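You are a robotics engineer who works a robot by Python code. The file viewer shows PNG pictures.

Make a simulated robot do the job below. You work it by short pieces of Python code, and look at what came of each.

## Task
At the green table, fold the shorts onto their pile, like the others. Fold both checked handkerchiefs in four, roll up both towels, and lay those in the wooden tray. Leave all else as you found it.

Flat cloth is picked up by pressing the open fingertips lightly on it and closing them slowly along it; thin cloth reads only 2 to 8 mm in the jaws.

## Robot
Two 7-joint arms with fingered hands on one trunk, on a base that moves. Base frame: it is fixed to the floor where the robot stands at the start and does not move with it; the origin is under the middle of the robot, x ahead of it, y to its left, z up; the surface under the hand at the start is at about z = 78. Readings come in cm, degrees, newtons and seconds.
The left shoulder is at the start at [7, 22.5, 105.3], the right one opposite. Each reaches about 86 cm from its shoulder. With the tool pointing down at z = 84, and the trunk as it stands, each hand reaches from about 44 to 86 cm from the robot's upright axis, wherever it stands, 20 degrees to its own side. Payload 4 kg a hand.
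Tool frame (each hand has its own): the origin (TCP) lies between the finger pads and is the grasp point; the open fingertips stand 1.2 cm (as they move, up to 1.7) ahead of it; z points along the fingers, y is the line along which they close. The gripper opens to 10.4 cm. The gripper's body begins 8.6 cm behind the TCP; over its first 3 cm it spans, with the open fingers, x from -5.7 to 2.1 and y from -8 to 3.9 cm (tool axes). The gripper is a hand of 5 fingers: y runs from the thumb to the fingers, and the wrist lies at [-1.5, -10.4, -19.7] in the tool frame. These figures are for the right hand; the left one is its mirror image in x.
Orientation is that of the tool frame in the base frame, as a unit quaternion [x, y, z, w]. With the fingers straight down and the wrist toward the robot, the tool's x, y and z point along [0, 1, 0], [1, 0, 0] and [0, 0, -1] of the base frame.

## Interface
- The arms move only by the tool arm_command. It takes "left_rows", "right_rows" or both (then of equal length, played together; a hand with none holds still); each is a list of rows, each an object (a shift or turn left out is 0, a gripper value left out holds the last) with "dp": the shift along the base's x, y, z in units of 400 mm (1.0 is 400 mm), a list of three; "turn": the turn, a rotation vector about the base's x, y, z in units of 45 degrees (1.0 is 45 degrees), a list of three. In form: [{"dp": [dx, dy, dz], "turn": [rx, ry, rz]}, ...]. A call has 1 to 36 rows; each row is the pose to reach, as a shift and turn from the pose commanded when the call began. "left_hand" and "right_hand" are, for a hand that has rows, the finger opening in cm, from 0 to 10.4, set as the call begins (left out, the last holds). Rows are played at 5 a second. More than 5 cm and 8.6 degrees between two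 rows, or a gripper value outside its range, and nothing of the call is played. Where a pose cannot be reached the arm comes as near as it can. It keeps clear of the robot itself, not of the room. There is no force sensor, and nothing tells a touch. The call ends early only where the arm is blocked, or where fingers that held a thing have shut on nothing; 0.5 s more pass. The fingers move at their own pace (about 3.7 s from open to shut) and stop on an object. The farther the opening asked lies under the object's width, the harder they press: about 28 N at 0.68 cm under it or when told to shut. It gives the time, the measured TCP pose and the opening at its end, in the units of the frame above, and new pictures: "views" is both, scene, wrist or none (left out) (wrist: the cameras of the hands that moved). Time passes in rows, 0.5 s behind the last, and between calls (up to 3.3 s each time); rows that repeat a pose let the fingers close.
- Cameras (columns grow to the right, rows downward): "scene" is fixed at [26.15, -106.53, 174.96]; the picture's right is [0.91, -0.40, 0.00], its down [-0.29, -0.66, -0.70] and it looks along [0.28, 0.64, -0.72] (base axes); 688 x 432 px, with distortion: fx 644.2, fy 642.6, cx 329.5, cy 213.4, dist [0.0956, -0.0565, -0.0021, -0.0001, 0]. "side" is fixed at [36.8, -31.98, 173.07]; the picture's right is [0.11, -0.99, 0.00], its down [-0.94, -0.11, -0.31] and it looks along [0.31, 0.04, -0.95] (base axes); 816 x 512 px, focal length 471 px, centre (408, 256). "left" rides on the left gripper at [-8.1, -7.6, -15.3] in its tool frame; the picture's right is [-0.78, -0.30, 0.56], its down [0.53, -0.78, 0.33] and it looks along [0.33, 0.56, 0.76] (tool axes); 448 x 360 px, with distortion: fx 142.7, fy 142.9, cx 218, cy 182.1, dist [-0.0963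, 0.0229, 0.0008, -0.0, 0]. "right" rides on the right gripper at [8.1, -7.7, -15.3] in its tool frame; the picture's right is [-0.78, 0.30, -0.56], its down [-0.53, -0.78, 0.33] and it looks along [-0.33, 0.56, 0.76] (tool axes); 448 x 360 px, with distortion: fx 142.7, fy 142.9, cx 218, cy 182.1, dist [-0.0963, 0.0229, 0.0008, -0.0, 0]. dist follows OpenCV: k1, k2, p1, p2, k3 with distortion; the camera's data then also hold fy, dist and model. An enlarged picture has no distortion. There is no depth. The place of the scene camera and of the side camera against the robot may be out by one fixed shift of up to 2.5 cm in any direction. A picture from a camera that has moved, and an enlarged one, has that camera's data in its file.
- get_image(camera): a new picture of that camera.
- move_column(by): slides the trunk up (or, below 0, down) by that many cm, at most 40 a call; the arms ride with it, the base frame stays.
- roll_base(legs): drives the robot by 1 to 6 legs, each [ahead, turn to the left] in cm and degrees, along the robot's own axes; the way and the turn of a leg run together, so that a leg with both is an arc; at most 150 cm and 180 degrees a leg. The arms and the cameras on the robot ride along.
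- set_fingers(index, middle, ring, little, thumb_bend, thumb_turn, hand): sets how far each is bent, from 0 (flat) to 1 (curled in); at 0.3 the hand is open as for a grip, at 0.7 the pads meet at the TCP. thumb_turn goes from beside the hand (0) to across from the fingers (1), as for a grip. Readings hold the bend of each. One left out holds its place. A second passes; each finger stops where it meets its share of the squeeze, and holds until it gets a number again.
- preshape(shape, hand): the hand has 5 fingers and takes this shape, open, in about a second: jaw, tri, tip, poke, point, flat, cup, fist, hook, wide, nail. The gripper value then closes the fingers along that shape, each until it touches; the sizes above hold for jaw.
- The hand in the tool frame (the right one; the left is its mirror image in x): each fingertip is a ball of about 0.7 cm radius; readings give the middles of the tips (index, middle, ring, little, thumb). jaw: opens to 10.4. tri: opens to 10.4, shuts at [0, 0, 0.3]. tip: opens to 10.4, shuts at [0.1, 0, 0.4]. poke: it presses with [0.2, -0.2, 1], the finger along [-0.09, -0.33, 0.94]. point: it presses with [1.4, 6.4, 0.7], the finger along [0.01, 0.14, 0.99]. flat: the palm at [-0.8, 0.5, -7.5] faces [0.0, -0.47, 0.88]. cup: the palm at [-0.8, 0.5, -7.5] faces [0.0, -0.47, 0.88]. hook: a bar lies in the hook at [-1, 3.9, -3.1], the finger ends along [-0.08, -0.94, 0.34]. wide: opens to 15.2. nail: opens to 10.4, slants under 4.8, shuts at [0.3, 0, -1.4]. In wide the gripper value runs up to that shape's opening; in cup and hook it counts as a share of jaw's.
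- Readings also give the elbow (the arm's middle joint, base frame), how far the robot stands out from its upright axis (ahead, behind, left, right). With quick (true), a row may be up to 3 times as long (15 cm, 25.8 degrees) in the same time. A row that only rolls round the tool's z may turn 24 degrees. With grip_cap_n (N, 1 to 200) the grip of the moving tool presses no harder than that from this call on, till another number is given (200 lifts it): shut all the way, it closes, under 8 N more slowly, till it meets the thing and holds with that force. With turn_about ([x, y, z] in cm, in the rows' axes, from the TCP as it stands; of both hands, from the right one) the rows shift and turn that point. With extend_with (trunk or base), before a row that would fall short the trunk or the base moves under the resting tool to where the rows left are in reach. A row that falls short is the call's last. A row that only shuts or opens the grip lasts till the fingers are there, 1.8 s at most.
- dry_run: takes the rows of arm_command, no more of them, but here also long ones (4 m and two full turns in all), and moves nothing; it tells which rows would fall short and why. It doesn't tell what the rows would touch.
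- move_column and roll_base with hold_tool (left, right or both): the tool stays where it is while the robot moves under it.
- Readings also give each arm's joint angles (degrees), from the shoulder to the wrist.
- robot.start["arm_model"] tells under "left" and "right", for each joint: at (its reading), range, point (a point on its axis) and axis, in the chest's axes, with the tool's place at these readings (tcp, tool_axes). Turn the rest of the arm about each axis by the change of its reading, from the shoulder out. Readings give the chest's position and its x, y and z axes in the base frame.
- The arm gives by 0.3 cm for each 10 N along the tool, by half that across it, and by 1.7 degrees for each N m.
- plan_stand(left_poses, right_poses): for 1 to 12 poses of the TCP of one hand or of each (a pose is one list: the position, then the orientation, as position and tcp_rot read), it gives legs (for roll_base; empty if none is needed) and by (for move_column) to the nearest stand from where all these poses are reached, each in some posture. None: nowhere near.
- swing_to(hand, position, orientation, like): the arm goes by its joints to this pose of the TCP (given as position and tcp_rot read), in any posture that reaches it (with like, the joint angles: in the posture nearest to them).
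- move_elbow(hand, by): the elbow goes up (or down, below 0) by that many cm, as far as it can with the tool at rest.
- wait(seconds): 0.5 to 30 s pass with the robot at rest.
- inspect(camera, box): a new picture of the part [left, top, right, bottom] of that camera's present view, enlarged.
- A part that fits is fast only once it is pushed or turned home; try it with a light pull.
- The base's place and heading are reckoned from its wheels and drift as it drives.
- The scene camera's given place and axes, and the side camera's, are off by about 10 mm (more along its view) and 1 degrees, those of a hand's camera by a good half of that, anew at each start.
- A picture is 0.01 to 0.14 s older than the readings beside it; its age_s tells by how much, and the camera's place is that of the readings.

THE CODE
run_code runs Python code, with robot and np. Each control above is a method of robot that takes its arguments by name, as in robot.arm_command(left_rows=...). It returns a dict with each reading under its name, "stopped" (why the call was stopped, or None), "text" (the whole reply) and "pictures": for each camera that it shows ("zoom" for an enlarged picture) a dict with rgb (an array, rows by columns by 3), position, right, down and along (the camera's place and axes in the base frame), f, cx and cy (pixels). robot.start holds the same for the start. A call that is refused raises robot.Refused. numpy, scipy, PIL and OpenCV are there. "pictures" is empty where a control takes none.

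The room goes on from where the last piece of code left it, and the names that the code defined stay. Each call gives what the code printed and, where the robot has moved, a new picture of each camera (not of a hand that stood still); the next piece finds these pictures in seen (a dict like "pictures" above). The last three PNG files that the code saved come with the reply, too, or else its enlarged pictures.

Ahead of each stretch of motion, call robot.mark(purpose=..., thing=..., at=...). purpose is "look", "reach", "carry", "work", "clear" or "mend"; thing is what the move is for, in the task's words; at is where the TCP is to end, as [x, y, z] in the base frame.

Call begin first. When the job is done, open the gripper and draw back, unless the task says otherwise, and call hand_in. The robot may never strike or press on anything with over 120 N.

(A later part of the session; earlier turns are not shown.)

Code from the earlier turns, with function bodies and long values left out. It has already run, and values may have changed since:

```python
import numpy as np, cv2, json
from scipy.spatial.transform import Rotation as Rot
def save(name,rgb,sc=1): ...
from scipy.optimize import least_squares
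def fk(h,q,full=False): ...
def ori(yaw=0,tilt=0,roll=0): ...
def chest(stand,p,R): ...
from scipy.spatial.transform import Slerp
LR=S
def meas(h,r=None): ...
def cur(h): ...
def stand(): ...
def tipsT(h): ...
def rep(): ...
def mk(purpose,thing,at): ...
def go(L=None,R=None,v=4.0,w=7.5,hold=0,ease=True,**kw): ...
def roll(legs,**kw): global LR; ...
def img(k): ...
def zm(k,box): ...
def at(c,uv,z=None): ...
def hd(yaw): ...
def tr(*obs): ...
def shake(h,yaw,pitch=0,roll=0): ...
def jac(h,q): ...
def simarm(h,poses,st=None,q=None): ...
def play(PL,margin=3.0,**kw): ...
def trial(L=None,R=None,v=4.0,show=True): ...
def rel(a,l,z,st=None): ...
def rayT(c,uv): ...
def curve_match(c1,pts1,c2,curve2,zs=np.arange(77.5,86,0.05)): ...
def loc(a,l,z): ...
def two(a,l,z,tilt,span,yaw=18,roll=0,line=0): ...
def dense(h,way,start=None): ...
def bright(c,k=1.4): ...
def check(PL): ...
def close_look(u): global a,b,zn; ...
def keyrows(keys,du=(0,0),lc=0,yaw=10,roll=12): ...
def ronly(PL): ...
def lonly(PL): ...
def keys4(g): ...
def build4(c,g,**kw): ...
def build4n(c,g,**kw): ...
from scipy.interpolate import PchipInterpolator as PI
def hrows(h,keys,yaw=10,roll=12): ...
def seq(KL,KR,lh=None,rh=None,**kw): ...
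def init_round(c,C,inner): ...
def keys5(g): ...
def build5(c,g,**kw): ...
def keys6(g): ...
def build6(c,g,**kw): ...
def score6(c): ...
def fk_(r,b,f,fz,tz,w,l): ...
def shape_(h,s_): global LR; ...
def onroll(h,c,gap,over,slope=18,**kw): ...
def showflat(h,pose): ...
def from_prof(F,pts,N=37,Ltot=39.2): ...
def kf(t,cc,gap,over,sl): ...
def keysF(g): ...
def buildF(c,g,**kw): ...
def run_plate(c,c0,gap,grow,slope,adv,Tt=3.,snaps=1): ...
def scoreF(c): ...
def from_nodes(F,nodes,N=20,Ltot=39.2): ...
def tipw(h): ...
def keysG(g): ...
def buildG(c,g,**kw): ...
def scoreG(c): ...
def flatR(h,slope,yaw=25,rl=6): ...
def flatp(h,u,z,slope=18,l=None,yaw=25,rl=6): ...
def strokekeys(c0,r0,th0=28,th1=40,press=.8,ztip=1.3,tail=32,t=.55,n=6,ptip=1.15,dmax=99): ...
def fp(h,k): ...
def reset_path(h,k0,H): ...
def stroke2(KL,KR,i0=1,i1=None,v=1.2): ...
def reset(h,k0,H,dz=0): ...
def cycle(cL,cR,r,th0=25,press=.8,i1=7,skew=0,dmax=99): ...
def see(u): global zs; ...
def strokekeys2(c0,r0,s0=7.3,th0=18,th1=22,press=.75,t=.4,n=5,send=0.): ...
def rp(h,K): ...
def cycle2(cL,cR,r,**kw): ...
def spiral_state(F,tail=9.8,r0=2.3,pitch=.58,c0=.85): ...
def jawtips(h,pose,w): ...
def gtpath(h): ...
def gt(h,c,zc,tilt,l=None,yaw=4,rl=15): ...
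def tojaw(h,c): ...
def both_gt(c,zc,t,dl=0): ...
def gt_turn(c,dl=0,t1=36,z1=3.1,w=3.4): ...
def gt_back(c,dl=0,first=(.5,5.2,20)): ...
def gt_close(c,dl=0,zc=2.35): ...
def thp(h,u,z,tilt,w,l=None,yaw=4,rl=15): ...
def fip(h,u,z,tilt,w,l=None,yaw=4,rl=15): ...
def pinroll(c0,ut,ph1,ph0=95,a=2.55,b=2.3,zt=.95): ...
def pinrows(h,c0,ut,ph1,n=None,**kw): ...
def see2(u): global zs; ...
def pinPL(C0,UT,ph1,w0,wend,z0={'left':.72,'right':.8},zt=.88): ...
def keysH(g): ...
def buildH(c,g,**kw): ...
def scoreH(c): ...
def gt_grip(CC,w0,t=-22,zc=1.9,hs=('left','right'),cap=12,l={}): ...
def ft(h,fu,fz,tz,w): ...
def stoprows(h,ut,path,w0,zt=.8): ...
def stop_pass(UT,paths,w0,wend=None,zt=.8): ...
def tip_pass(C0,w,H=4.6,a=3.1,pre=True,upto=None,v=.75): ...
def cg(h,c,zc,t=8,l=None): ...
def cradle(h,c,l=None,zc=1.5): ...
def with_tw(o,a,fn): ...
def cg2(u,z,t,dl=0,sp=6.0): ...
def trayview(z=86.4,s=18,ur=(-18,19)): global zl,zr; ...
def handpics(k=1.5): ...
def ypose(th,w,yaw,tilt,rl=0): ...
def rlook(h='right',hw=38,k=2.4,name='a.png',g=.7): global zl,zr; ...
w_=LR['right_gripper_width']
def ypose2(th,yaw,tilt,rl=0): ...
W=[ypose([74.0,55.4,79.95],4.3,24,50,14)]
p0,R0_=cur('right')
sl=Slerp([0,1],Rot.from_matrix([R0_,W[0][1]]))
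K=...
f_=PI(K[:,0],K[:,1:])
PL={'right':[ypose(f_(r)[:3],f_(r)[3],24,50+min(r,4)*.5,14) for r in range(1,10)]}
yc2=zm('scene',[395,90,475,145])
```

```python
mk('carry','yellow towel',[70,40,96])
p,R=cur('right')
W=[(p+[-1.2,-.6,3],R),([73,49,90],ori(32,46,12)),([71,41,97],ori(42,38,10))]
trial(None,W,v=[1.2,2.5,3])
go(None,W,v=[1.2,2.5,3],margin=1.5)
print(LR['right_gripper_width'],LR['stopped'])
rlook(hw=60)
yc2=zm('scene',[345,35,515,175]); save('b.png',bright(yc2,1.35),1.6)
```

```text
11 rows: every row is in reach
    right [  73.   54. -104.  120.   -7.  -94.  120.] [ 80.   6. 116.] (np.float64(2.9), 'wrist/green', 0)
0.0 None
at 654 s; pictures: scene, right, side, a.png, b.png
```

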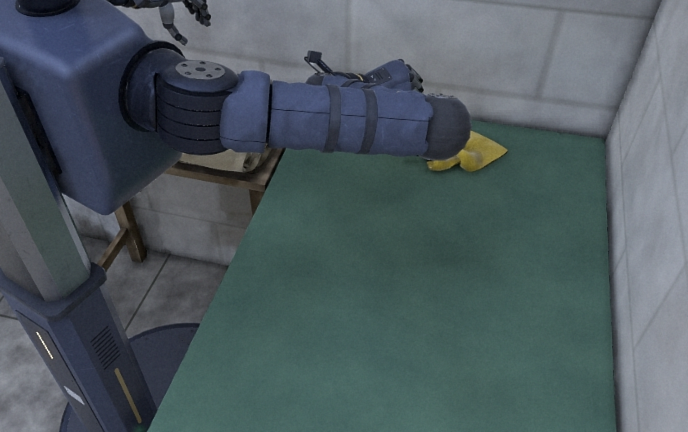

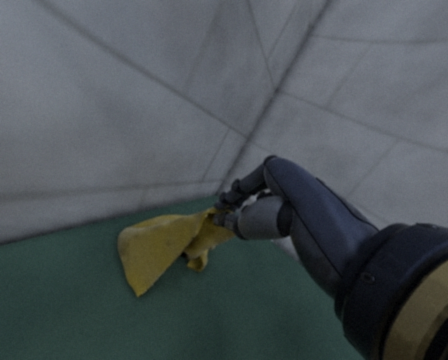

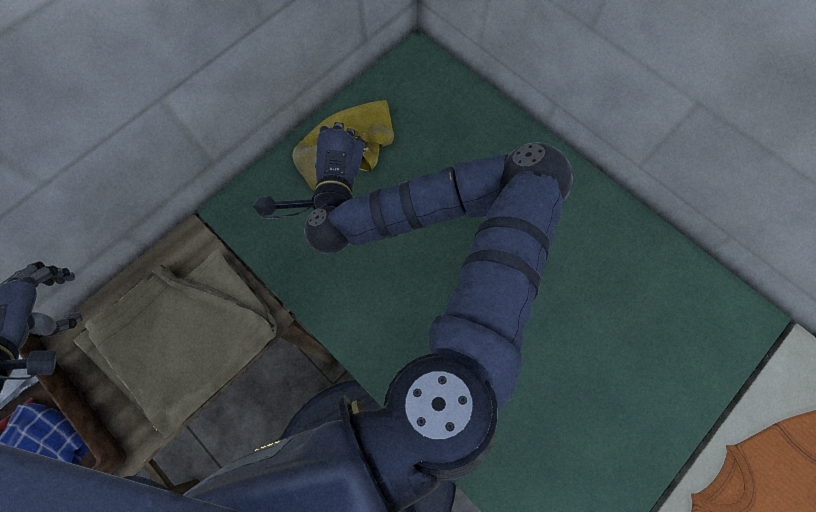

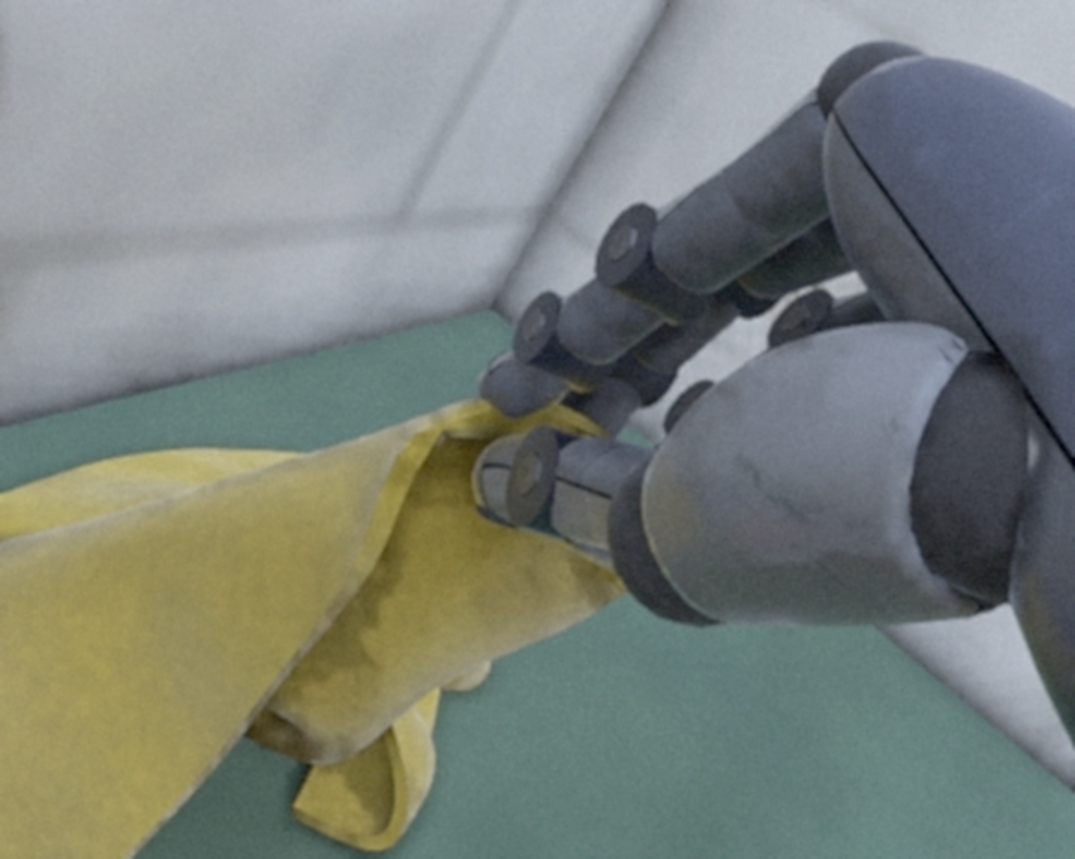

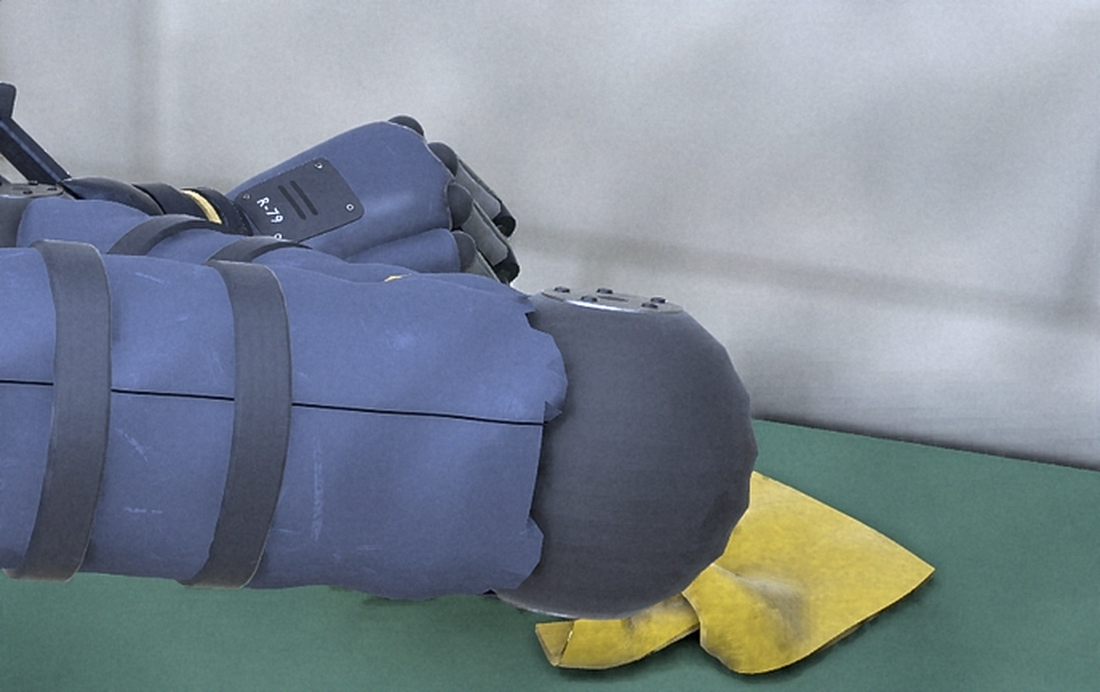

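```python
zr=zm('right',[90,170,260,320]); zl=zm('left',[300,0,448,150]); zs=zm('side',[270,85,420,215])
save('a.png',bright(zr,1.5),2.2); save('b.png',bright(zl,1.5),2.2); save('c.png',bright(zs,1.5),1.2)
print(at(img('right'),(138,297),78.6))
```

```text
[65.89 43.43 78.6 ]
at 654 s; pictures: a.png, b.png, c.png
```

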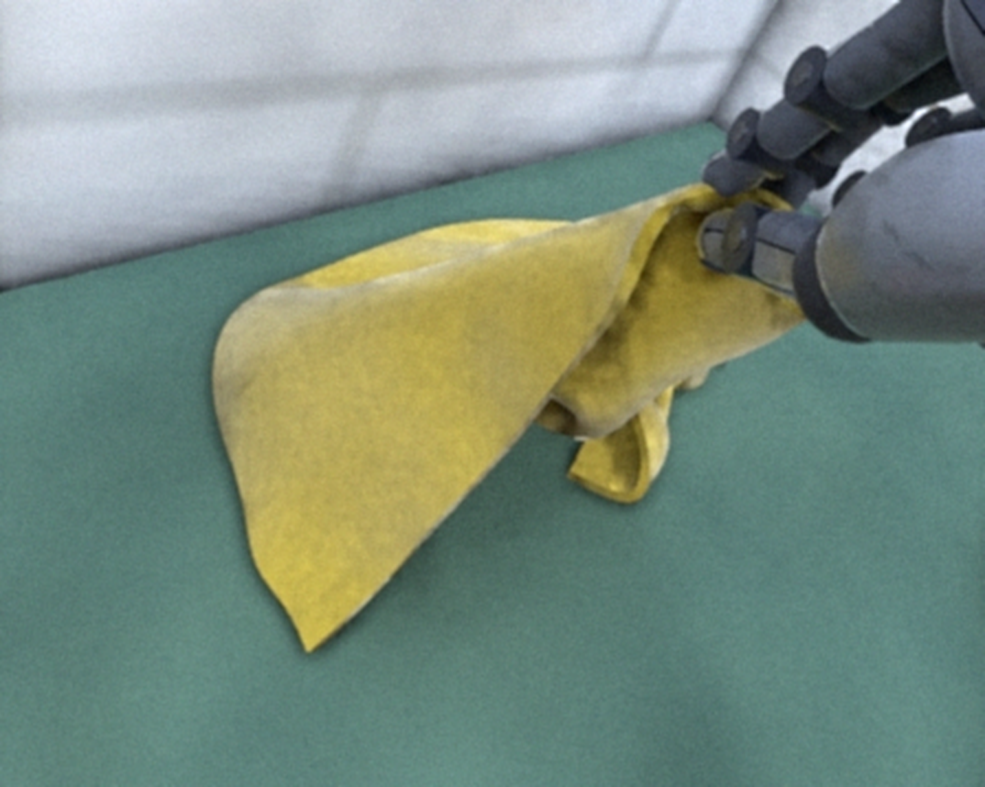

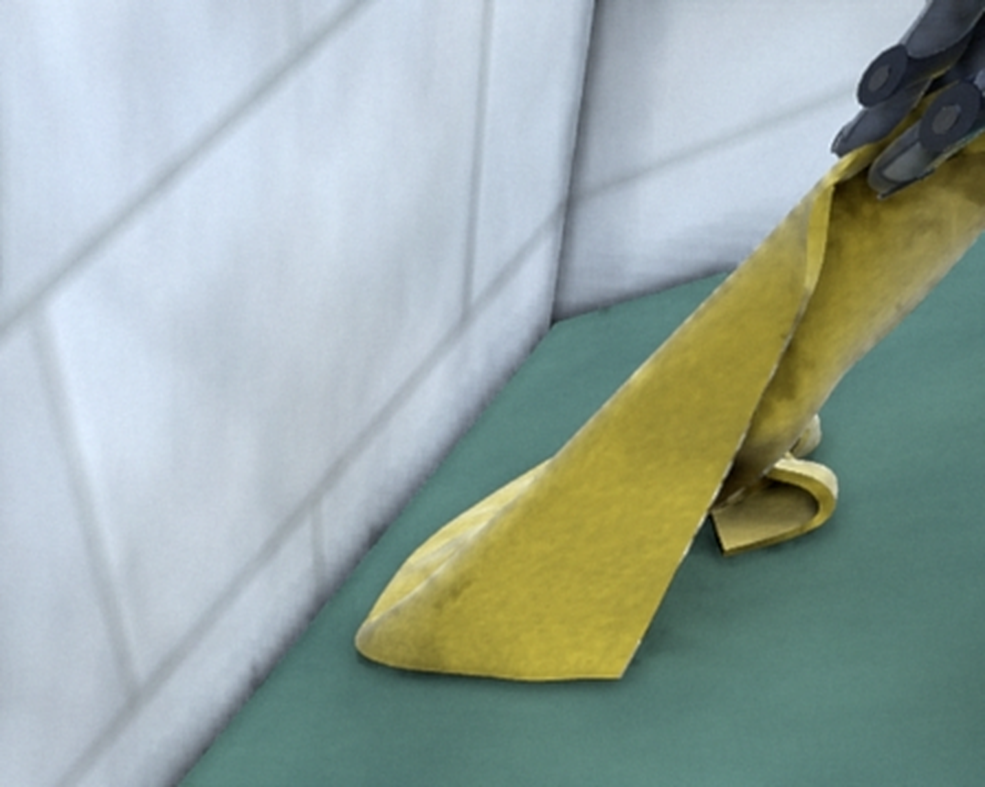

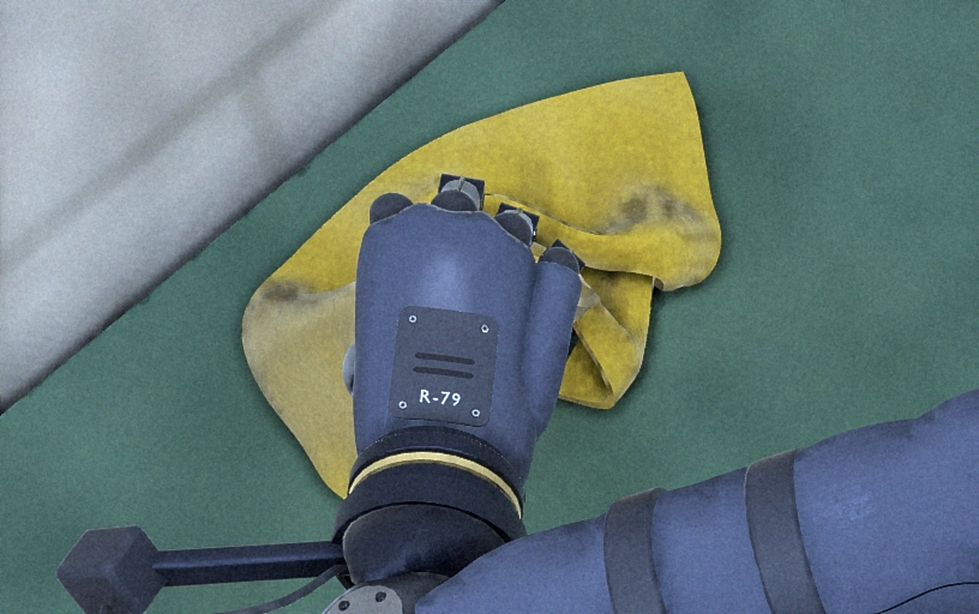

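```python
st=stand()
W=[([69,41,108],ori(46,36,8)),(rel(58,-17,126),ori(st[2]-20,34,5))]
print(W[-1][0])
if trial(None,W,v=[3,3.5]):
    mk('carry','yellow towel',loc(58,-17,126))
    go(None,W,v=[3,3.5])
    roll([(0,-44.2)])
    rep()
```

```text
[ 60.64  45.24 126.  ]
11 rows: every row is in reach
    right [ 108.   40.  -84.  119.   38. -102.   90.] [ 77.  13. 131.] (np.float64(19.7), 'cam/wallL', 10)
left [59.98 36.81 99.53] ytr [13.9 18.1 -8.1] err [0. 0. 0.] w 4.93 q [  85.   74. -102.  133.   26.  -44.   78.] elb [ 17.  51. 121.]
right [ 85.71   7.5  125.98] ytr [ 8.2 34.   5.2] err [0. 0. 0.] w 0.0 q [ 108.   40.  -84.  119.   38. -101.   90.] elb [ 75. -27. 131.]
stand [ 26.49  -4.66  27.89 122.73] t 660.0 stopped: None
at 660 s; pictures: scene, right, left, side
```

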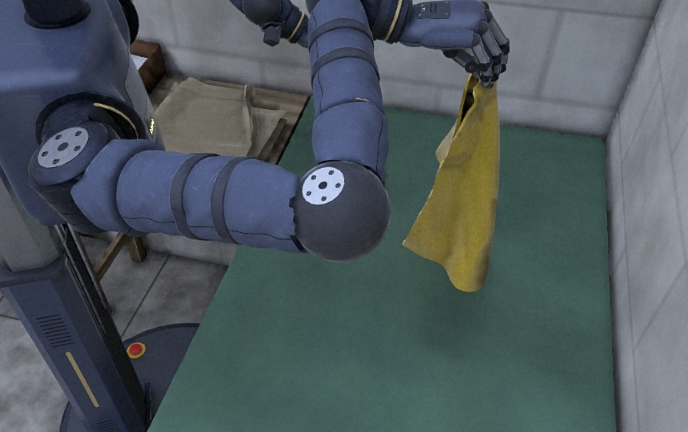

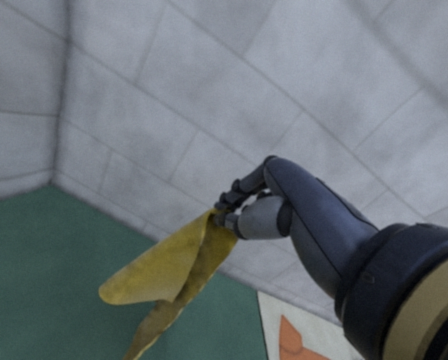

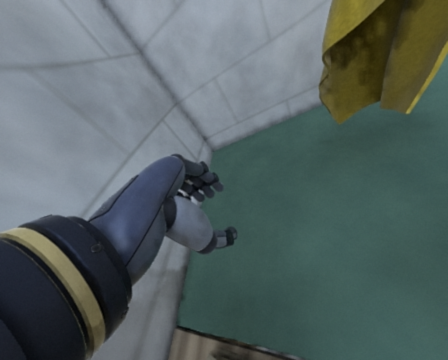

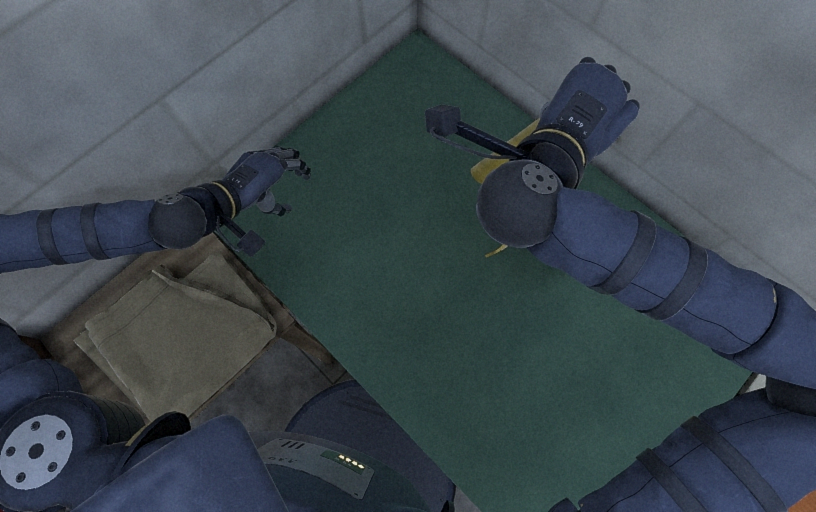

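```python
zr=zm('right',[80,180,270,360]); zl=zm('left',[290,0,448,140]); yc2=zm('scene',[330,50,570,305]); yc3=zm('scene',[435,45,535,125])
save('a.png',np.hstack([bright(zr,1.6),bright(zl,1.6)]),1.8); save('b.png',bright(yc2,1.4),1.6); save('c.png',bright(yc3,1.5),1.4)
```

```text
at 664 s; pictures: a.png, b.png, c.png
```

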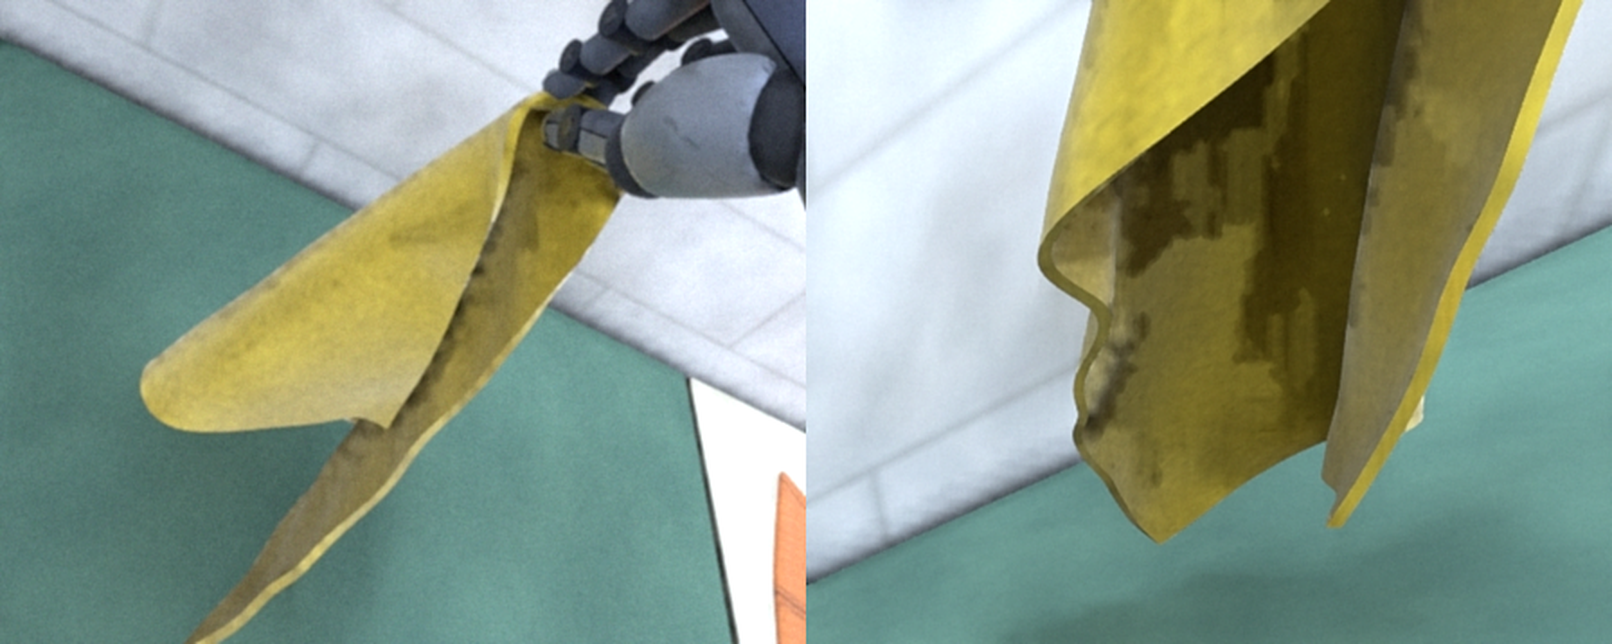

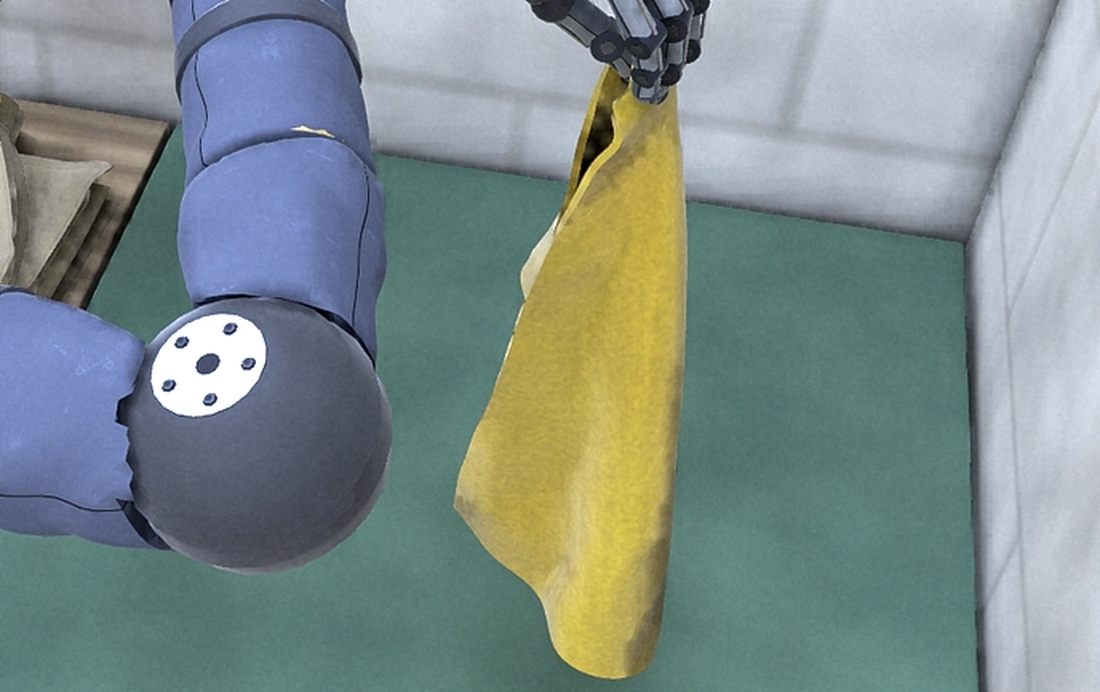

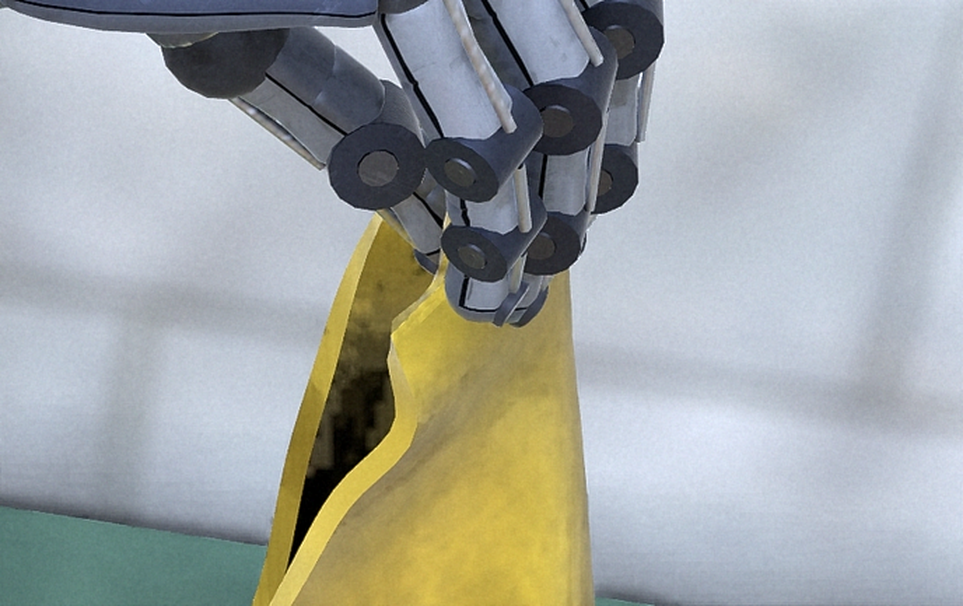

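```python
pR=meas('right')[0]
def ray_at_dist(c,uv,P0,d):
    o,v=rayT(c,uv); b=(o-P0)@v; cc=(o-P0)@(o-P0)-d*d; t=-b+np.sqrt(b*b-cc); return o+t*v
for d in (18.5,19.5,20.5): print(d,ray_at_dist(zr,np.array([388,428])/1.8,pR,d).round(2))
# lower edge of the flap seen by both hand cameras
e=curve_match(zr,np.array([(388,428),(355,420),(300,425),(240,431),(180,428),(145,400)])/1.8,zl,(np.array([(1330,0),(1200,105),(1110,178),(1060,215),(1040,255)])-[806,0])/1.8,zs=np.arange(95,115,.1))
c1=tr((zl,(np.array([1158,543])-[806,0])/1.8),(yc2,np.array([610,660])/1.6))
c2=tr((zl,(np.array([1338,527])-[806,0])/1.8),(yc2,np.array([455,505])/1.6))
print(np.linalg.norm(c2-pR))
zs=zm('side',[440,100,560,270]); save('c.png',bright(zs,1.5),1.3)
```

```text
18.5 [ 82.42   5.62 107.87]
19.5 [ 82.89   5.32 106.81]
20.5 [ 83.35   5.03 105.77]
[215.56 237.78] [ 84.93   4.04 102.2 ] 83.3
[197.22 233.33] [ 83.94   6.38 104.  ] 48.2
[166.67 236.11] [ 82.26   9.14 105.8 ] 10.5
[133.33 239.44] [ 81.22  11.45 106.2 ] 0.5
[100.   237.78] [ 80.79  13.67 105.9 ] 0.5
[ 80.56 222.22] [ 81.43  15.56 105.3 ] 0.2
[91.01  6.84 82.17] [1.44 1.44]
[78.33  8.67 90.31] [0.21 0.21]
36.4417348661348
at 666 s; pictures: c.png
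```

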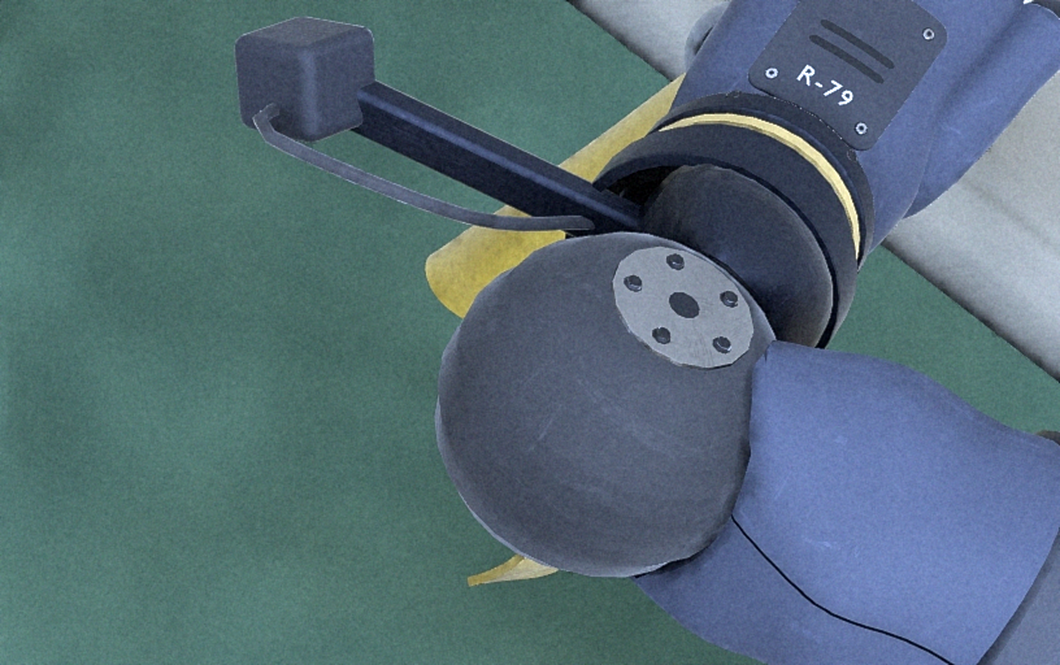

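```python
st=stand()
Lg=(np.array([72,18.5,88.5]),shake('left',15,15)); Rg=(np.array([72,17,106.]),ori(5,34,5))
Lp=(np.array([63,17,90.]),shake('left',15,15))
for dtr in (0,-12):
    s2=st.copy(); s2[3]+=dtr
    pl=cur('left'); pr=cur('right'); pl=(pl[0]+[0,0,dtr],pl[1]); pr=(pr[0]+[0,0,dtr],pr[1])
    for h,p0,way in (('left',pl,[Lp,Lg,two(48,0,120,28,18)[0],two(41.5,0,119.5,28,18)[0]]),('right',pr,[Rg,two(48,0,120,28,18)[1],two(41.5,0,119.5,28,18)[1]])):
        q=np.array(LR[h+'_joint angles'],float); prev=p0
        for P in way:
            q,el,w=simarm(h,dense(h,[P],prev),s2,q); prev=P
            pc,Rr=chest(s2,*P); a_,Ra,J=jac(h,q)
            print(dtr,h,P[0].round(),q.round(),el.round(),w,'err',np.linalg.norm(pc-a_).round(1))
```

```text
0 left [63. 17. 90.] [  25.   12.  -89.  106.  -53. -115.  172.] [32. 29. 93.] (np.float64(2.3), 'elbow/pile', 16) err 0.6
0 left [72. 18. 88.] [  28.    5.  -80.   90.  -49. -104.  172.] [36. 27. 94.] (np.float64(2.5), 'elbow/pile', 0) err 0.1
0 left [ 65.  25. 120.] [ 86.  45. -62. 138.  46. -85.  67.] [ 34.  50. 122.] (np.float64(3.6), 'elbow/pile', 0) err 0.0
0 left [ 59.  22. 120.] [ 89.  45. -61. 144.  49. -94.  75.] [ 34.  50. 123.] (np.float64(4.4), 'elbow/wallL', 0) err 2.9
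0 right [ 72.  17. 106.] [  96.    8. -107.  119.   32. -115.  129.] [ 73.  -8. 126.] (np.float64(30.9), 'cam/pile', 10) err 2.2
0 right [ 73.   8. 120.] [121.  53. -98. 140.  50. -69.  84.] [ 71. -35. 133.] (np.float64(33.0), 'cam/pile', 0) err 0.0
0 right [ 67.   6. 120.] [124.  54. -95. 144.  54. -77.  91.] [ 71. -36. 135.] (np.float64(37.4), 'elbow/wallB', 0) err 5.1
-12 left [63. 17. 90.] [  23.    7.  -78.  122.  -64. -115.  145.] [33. 26. 81.] (np.float64(-6.5), 'elbow/pile', 14) err 1.1
-12 left [72. 18. 88.] [  28.    2.  -69.  107.  -55. -107.  151.] [37. 25. 82.] (np.float64(-6.5), 'elbow/pile', 0) err 0.0
-12 left [ 65.  25. 120.] [  83.   22.  -31.  125.   48. -112.   45.] [ 44.  43. 109.] (np.float64(-6.5), 'elbow/pile', 0) err 0.0
-12 left [ 59.  22. 120.] [  89.   24.  -32.  135.   58. -115.   58.] [ 43.  44. 112.] (np.float64(10.1), 'elbow/wallL', 2) err 1.2
-12 right [ 72.  17. 106.] [ 110.   10.  -96.  119.   46. -115.  121.] [ 72. -10. 122.] (np.float64(30.9), 'cam/pile', 7) err 2.0
-12 right [ 73.   8. 120.] [122.  49. -77. 127.  70. -78.  67.] [ 71. -33. 123.] (np.float64(33.0), 'cam/pile', 0) err 0.0
-12 right [ 67.   6. 120.] [126.  51. -73. 136.  77. -84.  75.] [ 70. -35. 124.] (np.float64(35.1), 'upper/green', 0) err 0.0
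at 666 s; pictures: none, as the robot has not moved
```

```python
def tryway(h,way,dtr=0,q=None,prev=None):
    s2=stand().copy(); s2[3]+=dtr
    if prev is None: prev=cur(h); prev=(prev[0]+[0,0,dtr],prev[1])
    q=np.array(LR[h+'_joint angles'],float) if q is None else q
    for P in way:
        q,el,w=simarm(h,dense(h,[P],prev),s2,q); prev=P
        pc,Rr=chest(s2,*P); a_,Ra,J=jac(h,q)
        print(dtr,h,P[0].round(),q.round(),el.round(),w[:2],'err',np.linalg.norm(pc-a_).round(1))
    return q
for dtr in (0,):
    tryway('right',[(np.array([92,5,118.]),ori(5,30,5)),(np.array([83,17,109.]),ori(5,25,5))],dtr)
    for zd,pt in ((15,10),(35,10),(0,5)):
        g=np.array([83,18,91.5])
        tryway('left',[(g-8*hd(zd)+[0,0,1],shake('left',zd,pt)),(g,shake('left',zd,pt))],dtr)
```

```text
0 right [ 92.   5. 118.] [ 99.  46. -89. 114.  32. -91.  91.] [ 75. -30. 127.] (np.float64(33.7), 'elbow/wallB') err 0.0
0 right [ 83.  17. 109.] [  91.   23.  -92.  108.   30. -103.  105.] [ 76. -16. 123.] (np.float64(32.3), 'elbow/wallB') err 0.0
0 left [75. 16. 92.] [  35.   -1.  -83.   86.  -48. -107.  172.] [40. 25. 96.] (np.float64(2.8), 'elbow/wallL') err 0.2
0 left [83. 18. 92.] [ 35.  -8. -71.  67. -52. -91. 172.] [42. 21. 96.] (np.float64(5.0), 'elbow/pile') err 0.3
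0 left [76. 13. 92.] [  32.  -21.  -72.   57.  -56. -115.  172.] [43. 14. 98.] (np.float64(2.7), 'elbow/wallL') err 0.5
0 left [83. 18. 92.] [ 36. -23. -56.  38. -63. -99. 172.] [ 45.  14. 100.] (np.float64(8.0), 'wrist/green') err 5.4
0 left [75. 18. 92.] [ 31.  12. -81.  96. -54. -88. 172.] [35. 31. 95.] (np.float64(2.8), 'elbow/wallL') err 0.4
0 left [83. 18. 92.] [ 29.   1. -68.  77. -59. -73. 172.] [38. 25. 94.] (np.float64(3.4), 'elbow/pile') err 0.4
at 666 s; pictures: none, as the robot has not moved
```

```python
def selfmotion(h,P,zs_,q0,dtr=0):
    s=stand().copy(); s[3]+=dtr; pc,Rr=chest(s,*P); q=np.array(q0,float)
    Rc=Rot.from_euler('z',s[2],degrees=True).as_matrix(); o=np.array([s[0],s[1],s[3]])
    for z in zs_:
        def f__(x):
            a,R,PP=fk(h,x,True); return np.r_[a-pc,np.degrees(Rot.from_matrix(Rr@R.T).as_rotvec())*.4,(PP[3][2]+s[3]-z)*.3]
        r=least_squares(f__,q); q=r.x; el=fk(h,q,True)[2][3]@Rc.T+o
        print('   ',z,q.round(),el.round(),round(r.cost,2))
for zd,pt in ((15,10),(30,10),(0,10)):
    print(zd,pt); selfmotion('left',(np.array([83,18,91.5]),shake('left',zd,pt)),[92,96,100,105,110,115,120],[35,-8,-71,67,-52,-91,172])
print(LR['left_joint angles'])
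```

```text
15 10
    92 [ 18. -18. -44.  67. -81. -72. 168.] [37. 13. 94.] 0.16
    96 [ 33.  -9. -68.  67. -55. -89. 175.] [41. 21. 96.] 0.0
    100 [ 46.  -6. -87.  67. -34. -99. 185.] [ 45.  24. 100.] 0.0
    105 [  58.   -8. -105.   67.  -13. -104.  197.] [ 49.  26. 105.] 0.0
    110 [  68.  -12. -121.   67.    8. -105.  210.] [ 52.  25. 110.] 0.0
    115 [  78.  -20. -138.   67.   29. -101.  222.] [ 54.  21. 115.] 0.0
    120 [  88.  -35. -162.   67.   58.  -87.  236.] [ 55.  14. 120.] 0.0
30 10
    92 [ 25. -27. -43.  51. -82. -87. 177.] [42. 11. 97.] 1.43
    96 [ 27. -28. -43.  48. -82. -88. 178.] [42. 11. 98.] 0.17
    100 [  19.  -41.  -13.   47. -116.  -74.  181.] [ 41.   4. 100.] 0.0
    105 [  21.  -55.   23.   47. -155.  -63.  193.] [ 42.  -1. 105.] 0.0
    110 [  37.  -63.   65.   47. -189.  -61.  207.] [ 45.  -2. 110.] 0.0
    115 [  67.  -62.  126.   47. -229.  -69.  221.] [ 49.   1. 115.] 0.0
    120 [  82.  -49.  174.   49. -266.  -82.  228.] [ 53.   7. 118.] 0.28
0 10
    92 [ 17.  -7. -48.  80. -69. -60. 162.] [34. 19. 92.] 0.0
    96 [ 35.   3. -74.  80. -48. -79. 174.] [39. 27. 96.] 0.0
    100 [ 46.   4. -90.  80. -35. -87. 183.] [ 43.  30. 100.] 0.0
    105 [  58.    3. -106.   80.  -20.  -93.  195.] [ 47.  31. 105.] 0.0
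    110 [  69.   -2. -120.   80.   -5.  -96.  207.] [ 50.  30. 110.] 0.0
    115 [  79.   -9. -135.   80.   11.  -95.  219.] [ 53.  27. 115.] 0.0
    120 [  88.  -21. -152.   80.   30.  -90.  235.] [ 55.  21. 120.] 0.0
[84.6, 74.5, -102.1, 133.4, 25.6, -43.7, 78.0]
at 666 s; pictures: none, as the robot has not moved
```

```python
W=[(np.array([93,10,122.]),ori(8,32,5)),(np.array([90,13,114.]),ori(8,32,5)),(np.array([83,16,106.]),ori(10,32,5)),(np.array([77,18,100.5]),ori(12,32,5))]
if trial(None,W,v=[3,3,3,2.5]):
    mk('work','yellow towel',W[-1][0])
    go(None,W,v=[3,3,3,2.5]); rep()
    zr=zm('right',[60,150,300,360]); zl=zm('left',[250,20,448,200]); yc2=zm('scene',[330,130,570,290])
    save('a.png',np.hstack([bright(zr,1.6),bright(zl,1.6)]),1.8); save('b.png',bright(yc2,1.4),1.6)
```

```text
14 rows: every row is in reach
    right [  81.   18. -102.  115.   12. -107.  113.] [ 75. -14. 117.] (np.float64(28.3), 'wrist/green', 13)
left [59.95 36.85 99.53] ytr [13.9 18.1 -8.1] err [-0.03  0.04  0.  ] w 4.93 q [  85.   74. -102.  133.   26.  -44.   78.] elb [ 17.  51. 121.]
right [ 77.    18.   100.51] ytr [11.9 32.1  4.9] err [-0.   -0.    0.01] w 0.0 q [  81.   18. -102.  115.   11. -107.  113.] elb [ 75. -14. 117.]
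stand [ 26.45  -4.62  27.89 122.67] t 669.4 stopped: None
at 670 s; pictures: scene, right, side, a.png, b.png
```

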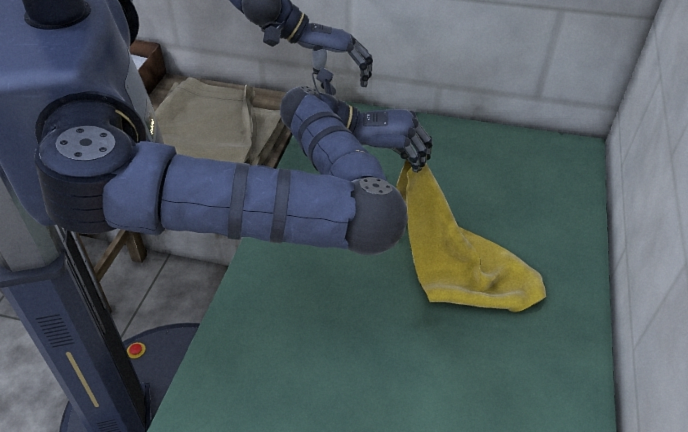

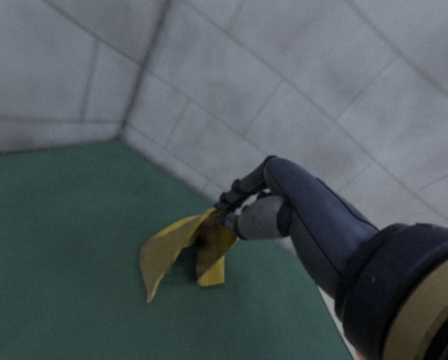

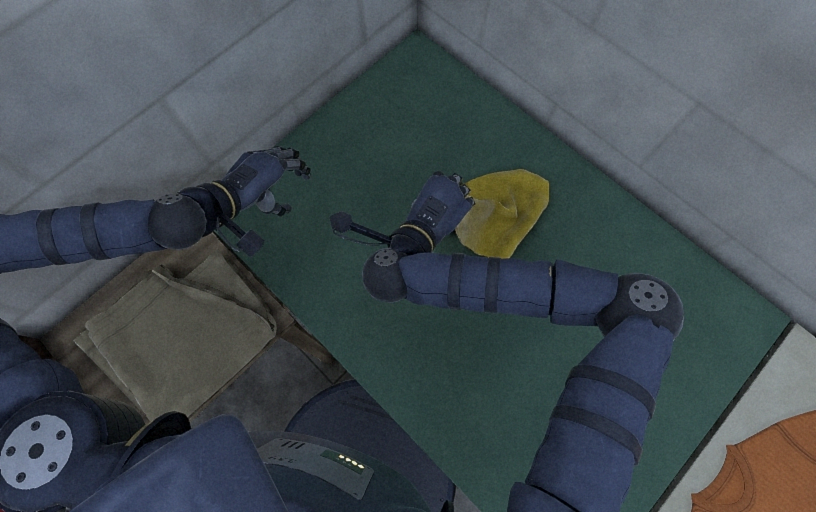

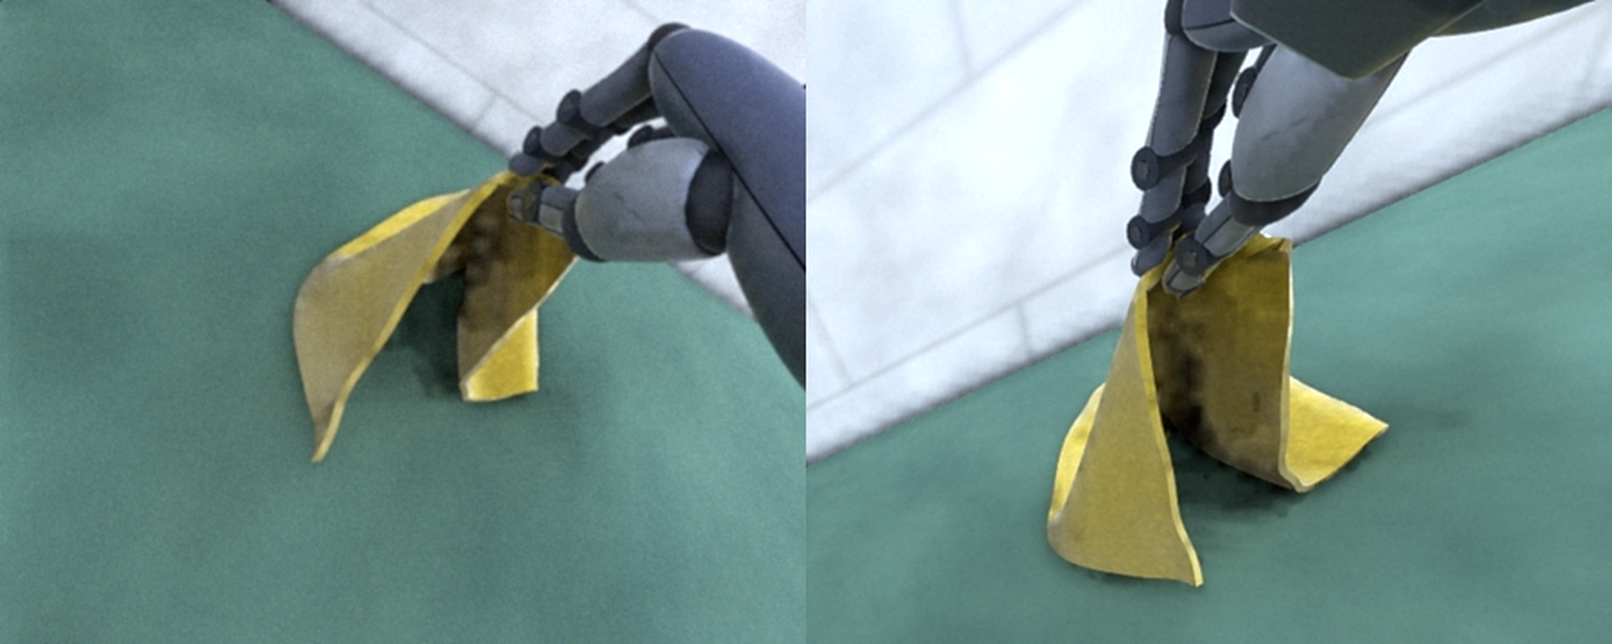

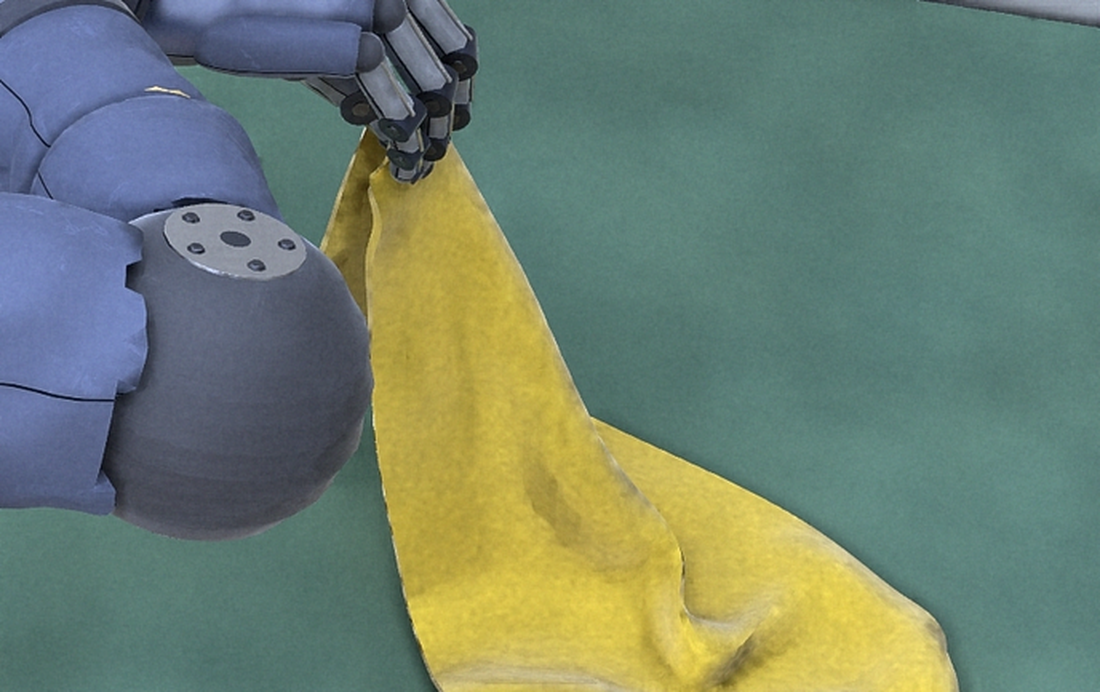

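```python
Lx=lambda a,b:(np.array([a-806,b])/1.8); Rx=lambda a,b:np.array([a,b])/1.8
pR=meas('right')[0]
Y2=tr((zr,Rx(317,461)),(zl,Lx(1199,586))); print(np.linalg.norm(Y2-pR))
Y1=tr((zl,Lx(1288,241)),(yc2,np.array([372,178])/1.6)); print(np.linalg.norm(Y1-pR),(Y1-pR)@meas('right')[1])
eB=curve_match(zl,[Lx(1150,579),Lx(1100,572),Lx(1060,556),Lx(1049,520)],zr,[Rx(317,461),Rx(311,420),Rx(297,370),Rx(293,330),Rx(300,290),Rx(318,265)],zs=np.arange(77.5,90,.05))
eA=curve_match(zl,[Lx(1193,550),Lx(1178,515),Lx(1165,450),Lx(1150,380),Lx(1141,300)],zr,[Rx(317,461),Rx(333,430),Rx(345,392),Rx(390,320),Rx(440,245),Rx(480,190)],zs=np.arange(77.5,101,.05))
C3=tr((zr,Rx(537,390)),(zl,Lx(1388,427)))
```

```text
[72.61 18.44 81.46] [0.13 0.13]
19.552566177664794
[75.44 14.95 99.6 ] [0.07 0.07]
3.540122712955141 [-2.73 -2.18 -0.56]
[191.11 321.67] [75.24 20.3  80.  ] 0.2
[163.33 317.78] [78.2 22.6 78.5] 0.1
[141.11 308.89] [81.89 24.61 77.5 ] 0.4
[135.   288.89] [81.63 24.82 82.35] 2.6
[215.   305.56] [72.83 18.86 84.9 ] 0.1
[206.67 286.11] [73.08 19.5  87.95] 0.1
[199.44 250.  ] [73.83 19.77 92.25] 0.2
[191.11 211.11] [75.57 19.7  95.55] 0.1
[186.11 166.67] [ 74.81  20.17 100.2 ] 3.1
[83.22  4.02 79.82] [0.01 0.01]
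at 670 s; pictures: none, as the robot has not moved
```

```python
g=np.array([74.3,19.7,85.5])
for zd,pt,rl in ((25,25,30),(25,25,45),(15,25,35),(15,35,30),(10,20,45),(25,40,20)):
    R=shake('left',zd,pt,rl); print(zd,pt,rl,'y',R[:,1].round(2),'wrist',(g+R@np.array([1.5,-10.4,-19.7])).round(),'cam',(g+R@np.array([-8.1,-7.7,-15.3])).round())
    selfmotion('left',(g,R),[100,106,112],[45,0,-87,80,-34,-90,150])
print('right wrist',(pR+meas('right')[1]@np.array([-1.5,-10.4,-19.7])).round(),'cam',(pR+meas('right')[1]@np.array([8.1,-7.7,-15.3])).round())
```

```text
25 25 30 y [-0.17  0.87  0.45] wrist [59.  4. 88.] cam [67.  5. 95.]
    100 [  47.   -0. -105.   76.  -26. -115.  166.] [ 44.  28. 100.] 0.0
    106 [  61.   -7. -125.   76.    2. -118.  184.] [ 49.  27. 106.] 0.0
    112 [  73.  -18. -144.   76.   31. -113.  202.] [ 53.  22. 112.] 0.0
25 25 45 y [-0.03  0.77  0.64] wrist [58.  5. 86.] cam [67.  4. 92.]
    100 [  48.    2. -109.   77.  -33. -113.  155.] [ 44.  29. 100.] 0.0
    106 [  62.   -6. -130.   77.   -5. -118.  172.] [ 49.  27. 106.] 0.0
    112 [  73.  -19. -151.   77.   27. -115.  193.] [ 53.  22. 112.] 0.0
15 25 35 y [0.02 0.85 0.52] wrist [56.  7. 87.] cam [65.  6. 94.]
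    100 [  48.    7. -107.   83.  -34. -107.  161.] [ 42.  32. 100.] 0.0
    106 [  62.   -0. -127.   83.  -11. -113.  178.] [ 48.  30. 106.] 0.0
    112 [  73.  -13. -146.   83.   16. -112.  197.] [ 53.  25. 112.] 0.0
15 35 30 y [0.05 0.91 0.41] wrist [57.  7. 91.] cam [67.  7. 97.]
    100 [  47.    8. -100.   89.  -27. -105.  154.] [ 42.  32. 100.] 0.0
    106 [  61.    3. -117.   89.   -6. -110.  170.] [ 47.  32. 106.] 0.0
    112 [  73.   -5. -133.   89.   14. -109.  187.] [ 52.  29. 112.] 0.0
10 20 45 y [0.12 0.74 0.66] wrist [54. 10. 84.] cam [62.  6. 91.]
    100 [  48.   10. -112.   82.  -45. -102.  159.] [ 41.  33. 100.] 0.0
    106 [  62.    1. -134.   82.  -21. -112.  175.] [ 48.  31. 106.] 0.0
    112 [  74.  -16. -157.   82.   12. -113.  198.] [ 53.  24. 112.] 0.0
25 40 20 y [-0.2   0.94  0.26] wrist [62.  4. 94.] cam [71.  7. 99.]
    100 [  47.    1.  -93.   82.  -16. -114.  160.] [ 44.  28. 100.] 0.0
    106 [  61.   -2. -110.   82.    8. -115.  176.] [ 49.  29. 106.] 0.0
    112 [  73.   -8. -125.   82.   30. -111.  191.] [ 52.  27. 112.] 0.0
right wrist [ 59.  12. 112.] cam [ 61.  22. 110.]
at 670 s; pictures: none, as the robot has not moved
```

```python
Rw=[(np.array([78.5,12.5,98.]),ori(24,34,5)),(np.array([82.3,5.8,91.5]),ori(42,36,3))]
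Lw=[(np.array([62,27,95.]),ori(12,28,-10)),(np.array([67,17,86.5]),ori(12,42,-14))]
if trial(Lw,Rw,v=[3,3]):
    mk('reach','yellow towel',[75,17,81.5])
    go(Lw,Rw,v=[3,3],lh=4.5); rep()
    zr=zm('right',[60,130,300,360]); zl=zm('left',[150,110,400,330]); yc2=zm('scene',[330,190,570,350])
    save('a.png',np.hstack([bright(zl,1.6),bright(zr,1.6)]),1.8); save('b.png',bright(yc2,1.4),1.6)
```

```text
10 rows: every row is in reach
    left [  47.   33. -105.  115.  -44.  -74.  116.] [ 33.  43. 103.] (np.float64(2.7), 'elbow/wallL', 1)
    right [  80.   55. -123.  120.  -29.  -56.  120.] [ 73. -35. 118.] (np.float64(18.0), 'wrist/green', 9)
Traceback (most recent call last):
  File "code355", line 5, in <module>
    go(Lw,Rw,v=[3,3],lh=4.5); rep()
    ~~^^^^^^^^^^^^^^^^^^^^^^
  File "code9", line 70, in go
    return play(PL,**kw)
  File "code71", line 29, in play
    if w[0]<(margin if w[1].split('/')[0] in('upper','elbow','fore') else .7): raise Halt('clearance %s %s elbow %s'%(h,w,el))
                                                                               ^^^^^^^^^^^^^^^^^^^^^^^^^^^^^^^^^^^^^^^^^^^^^^^
Halt: clearance left (np.float64(2.7), 'elbow/wallL', 1) elbow [ 32.78  42.57 102.64]
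at 670 s; pictures: scene, side
```

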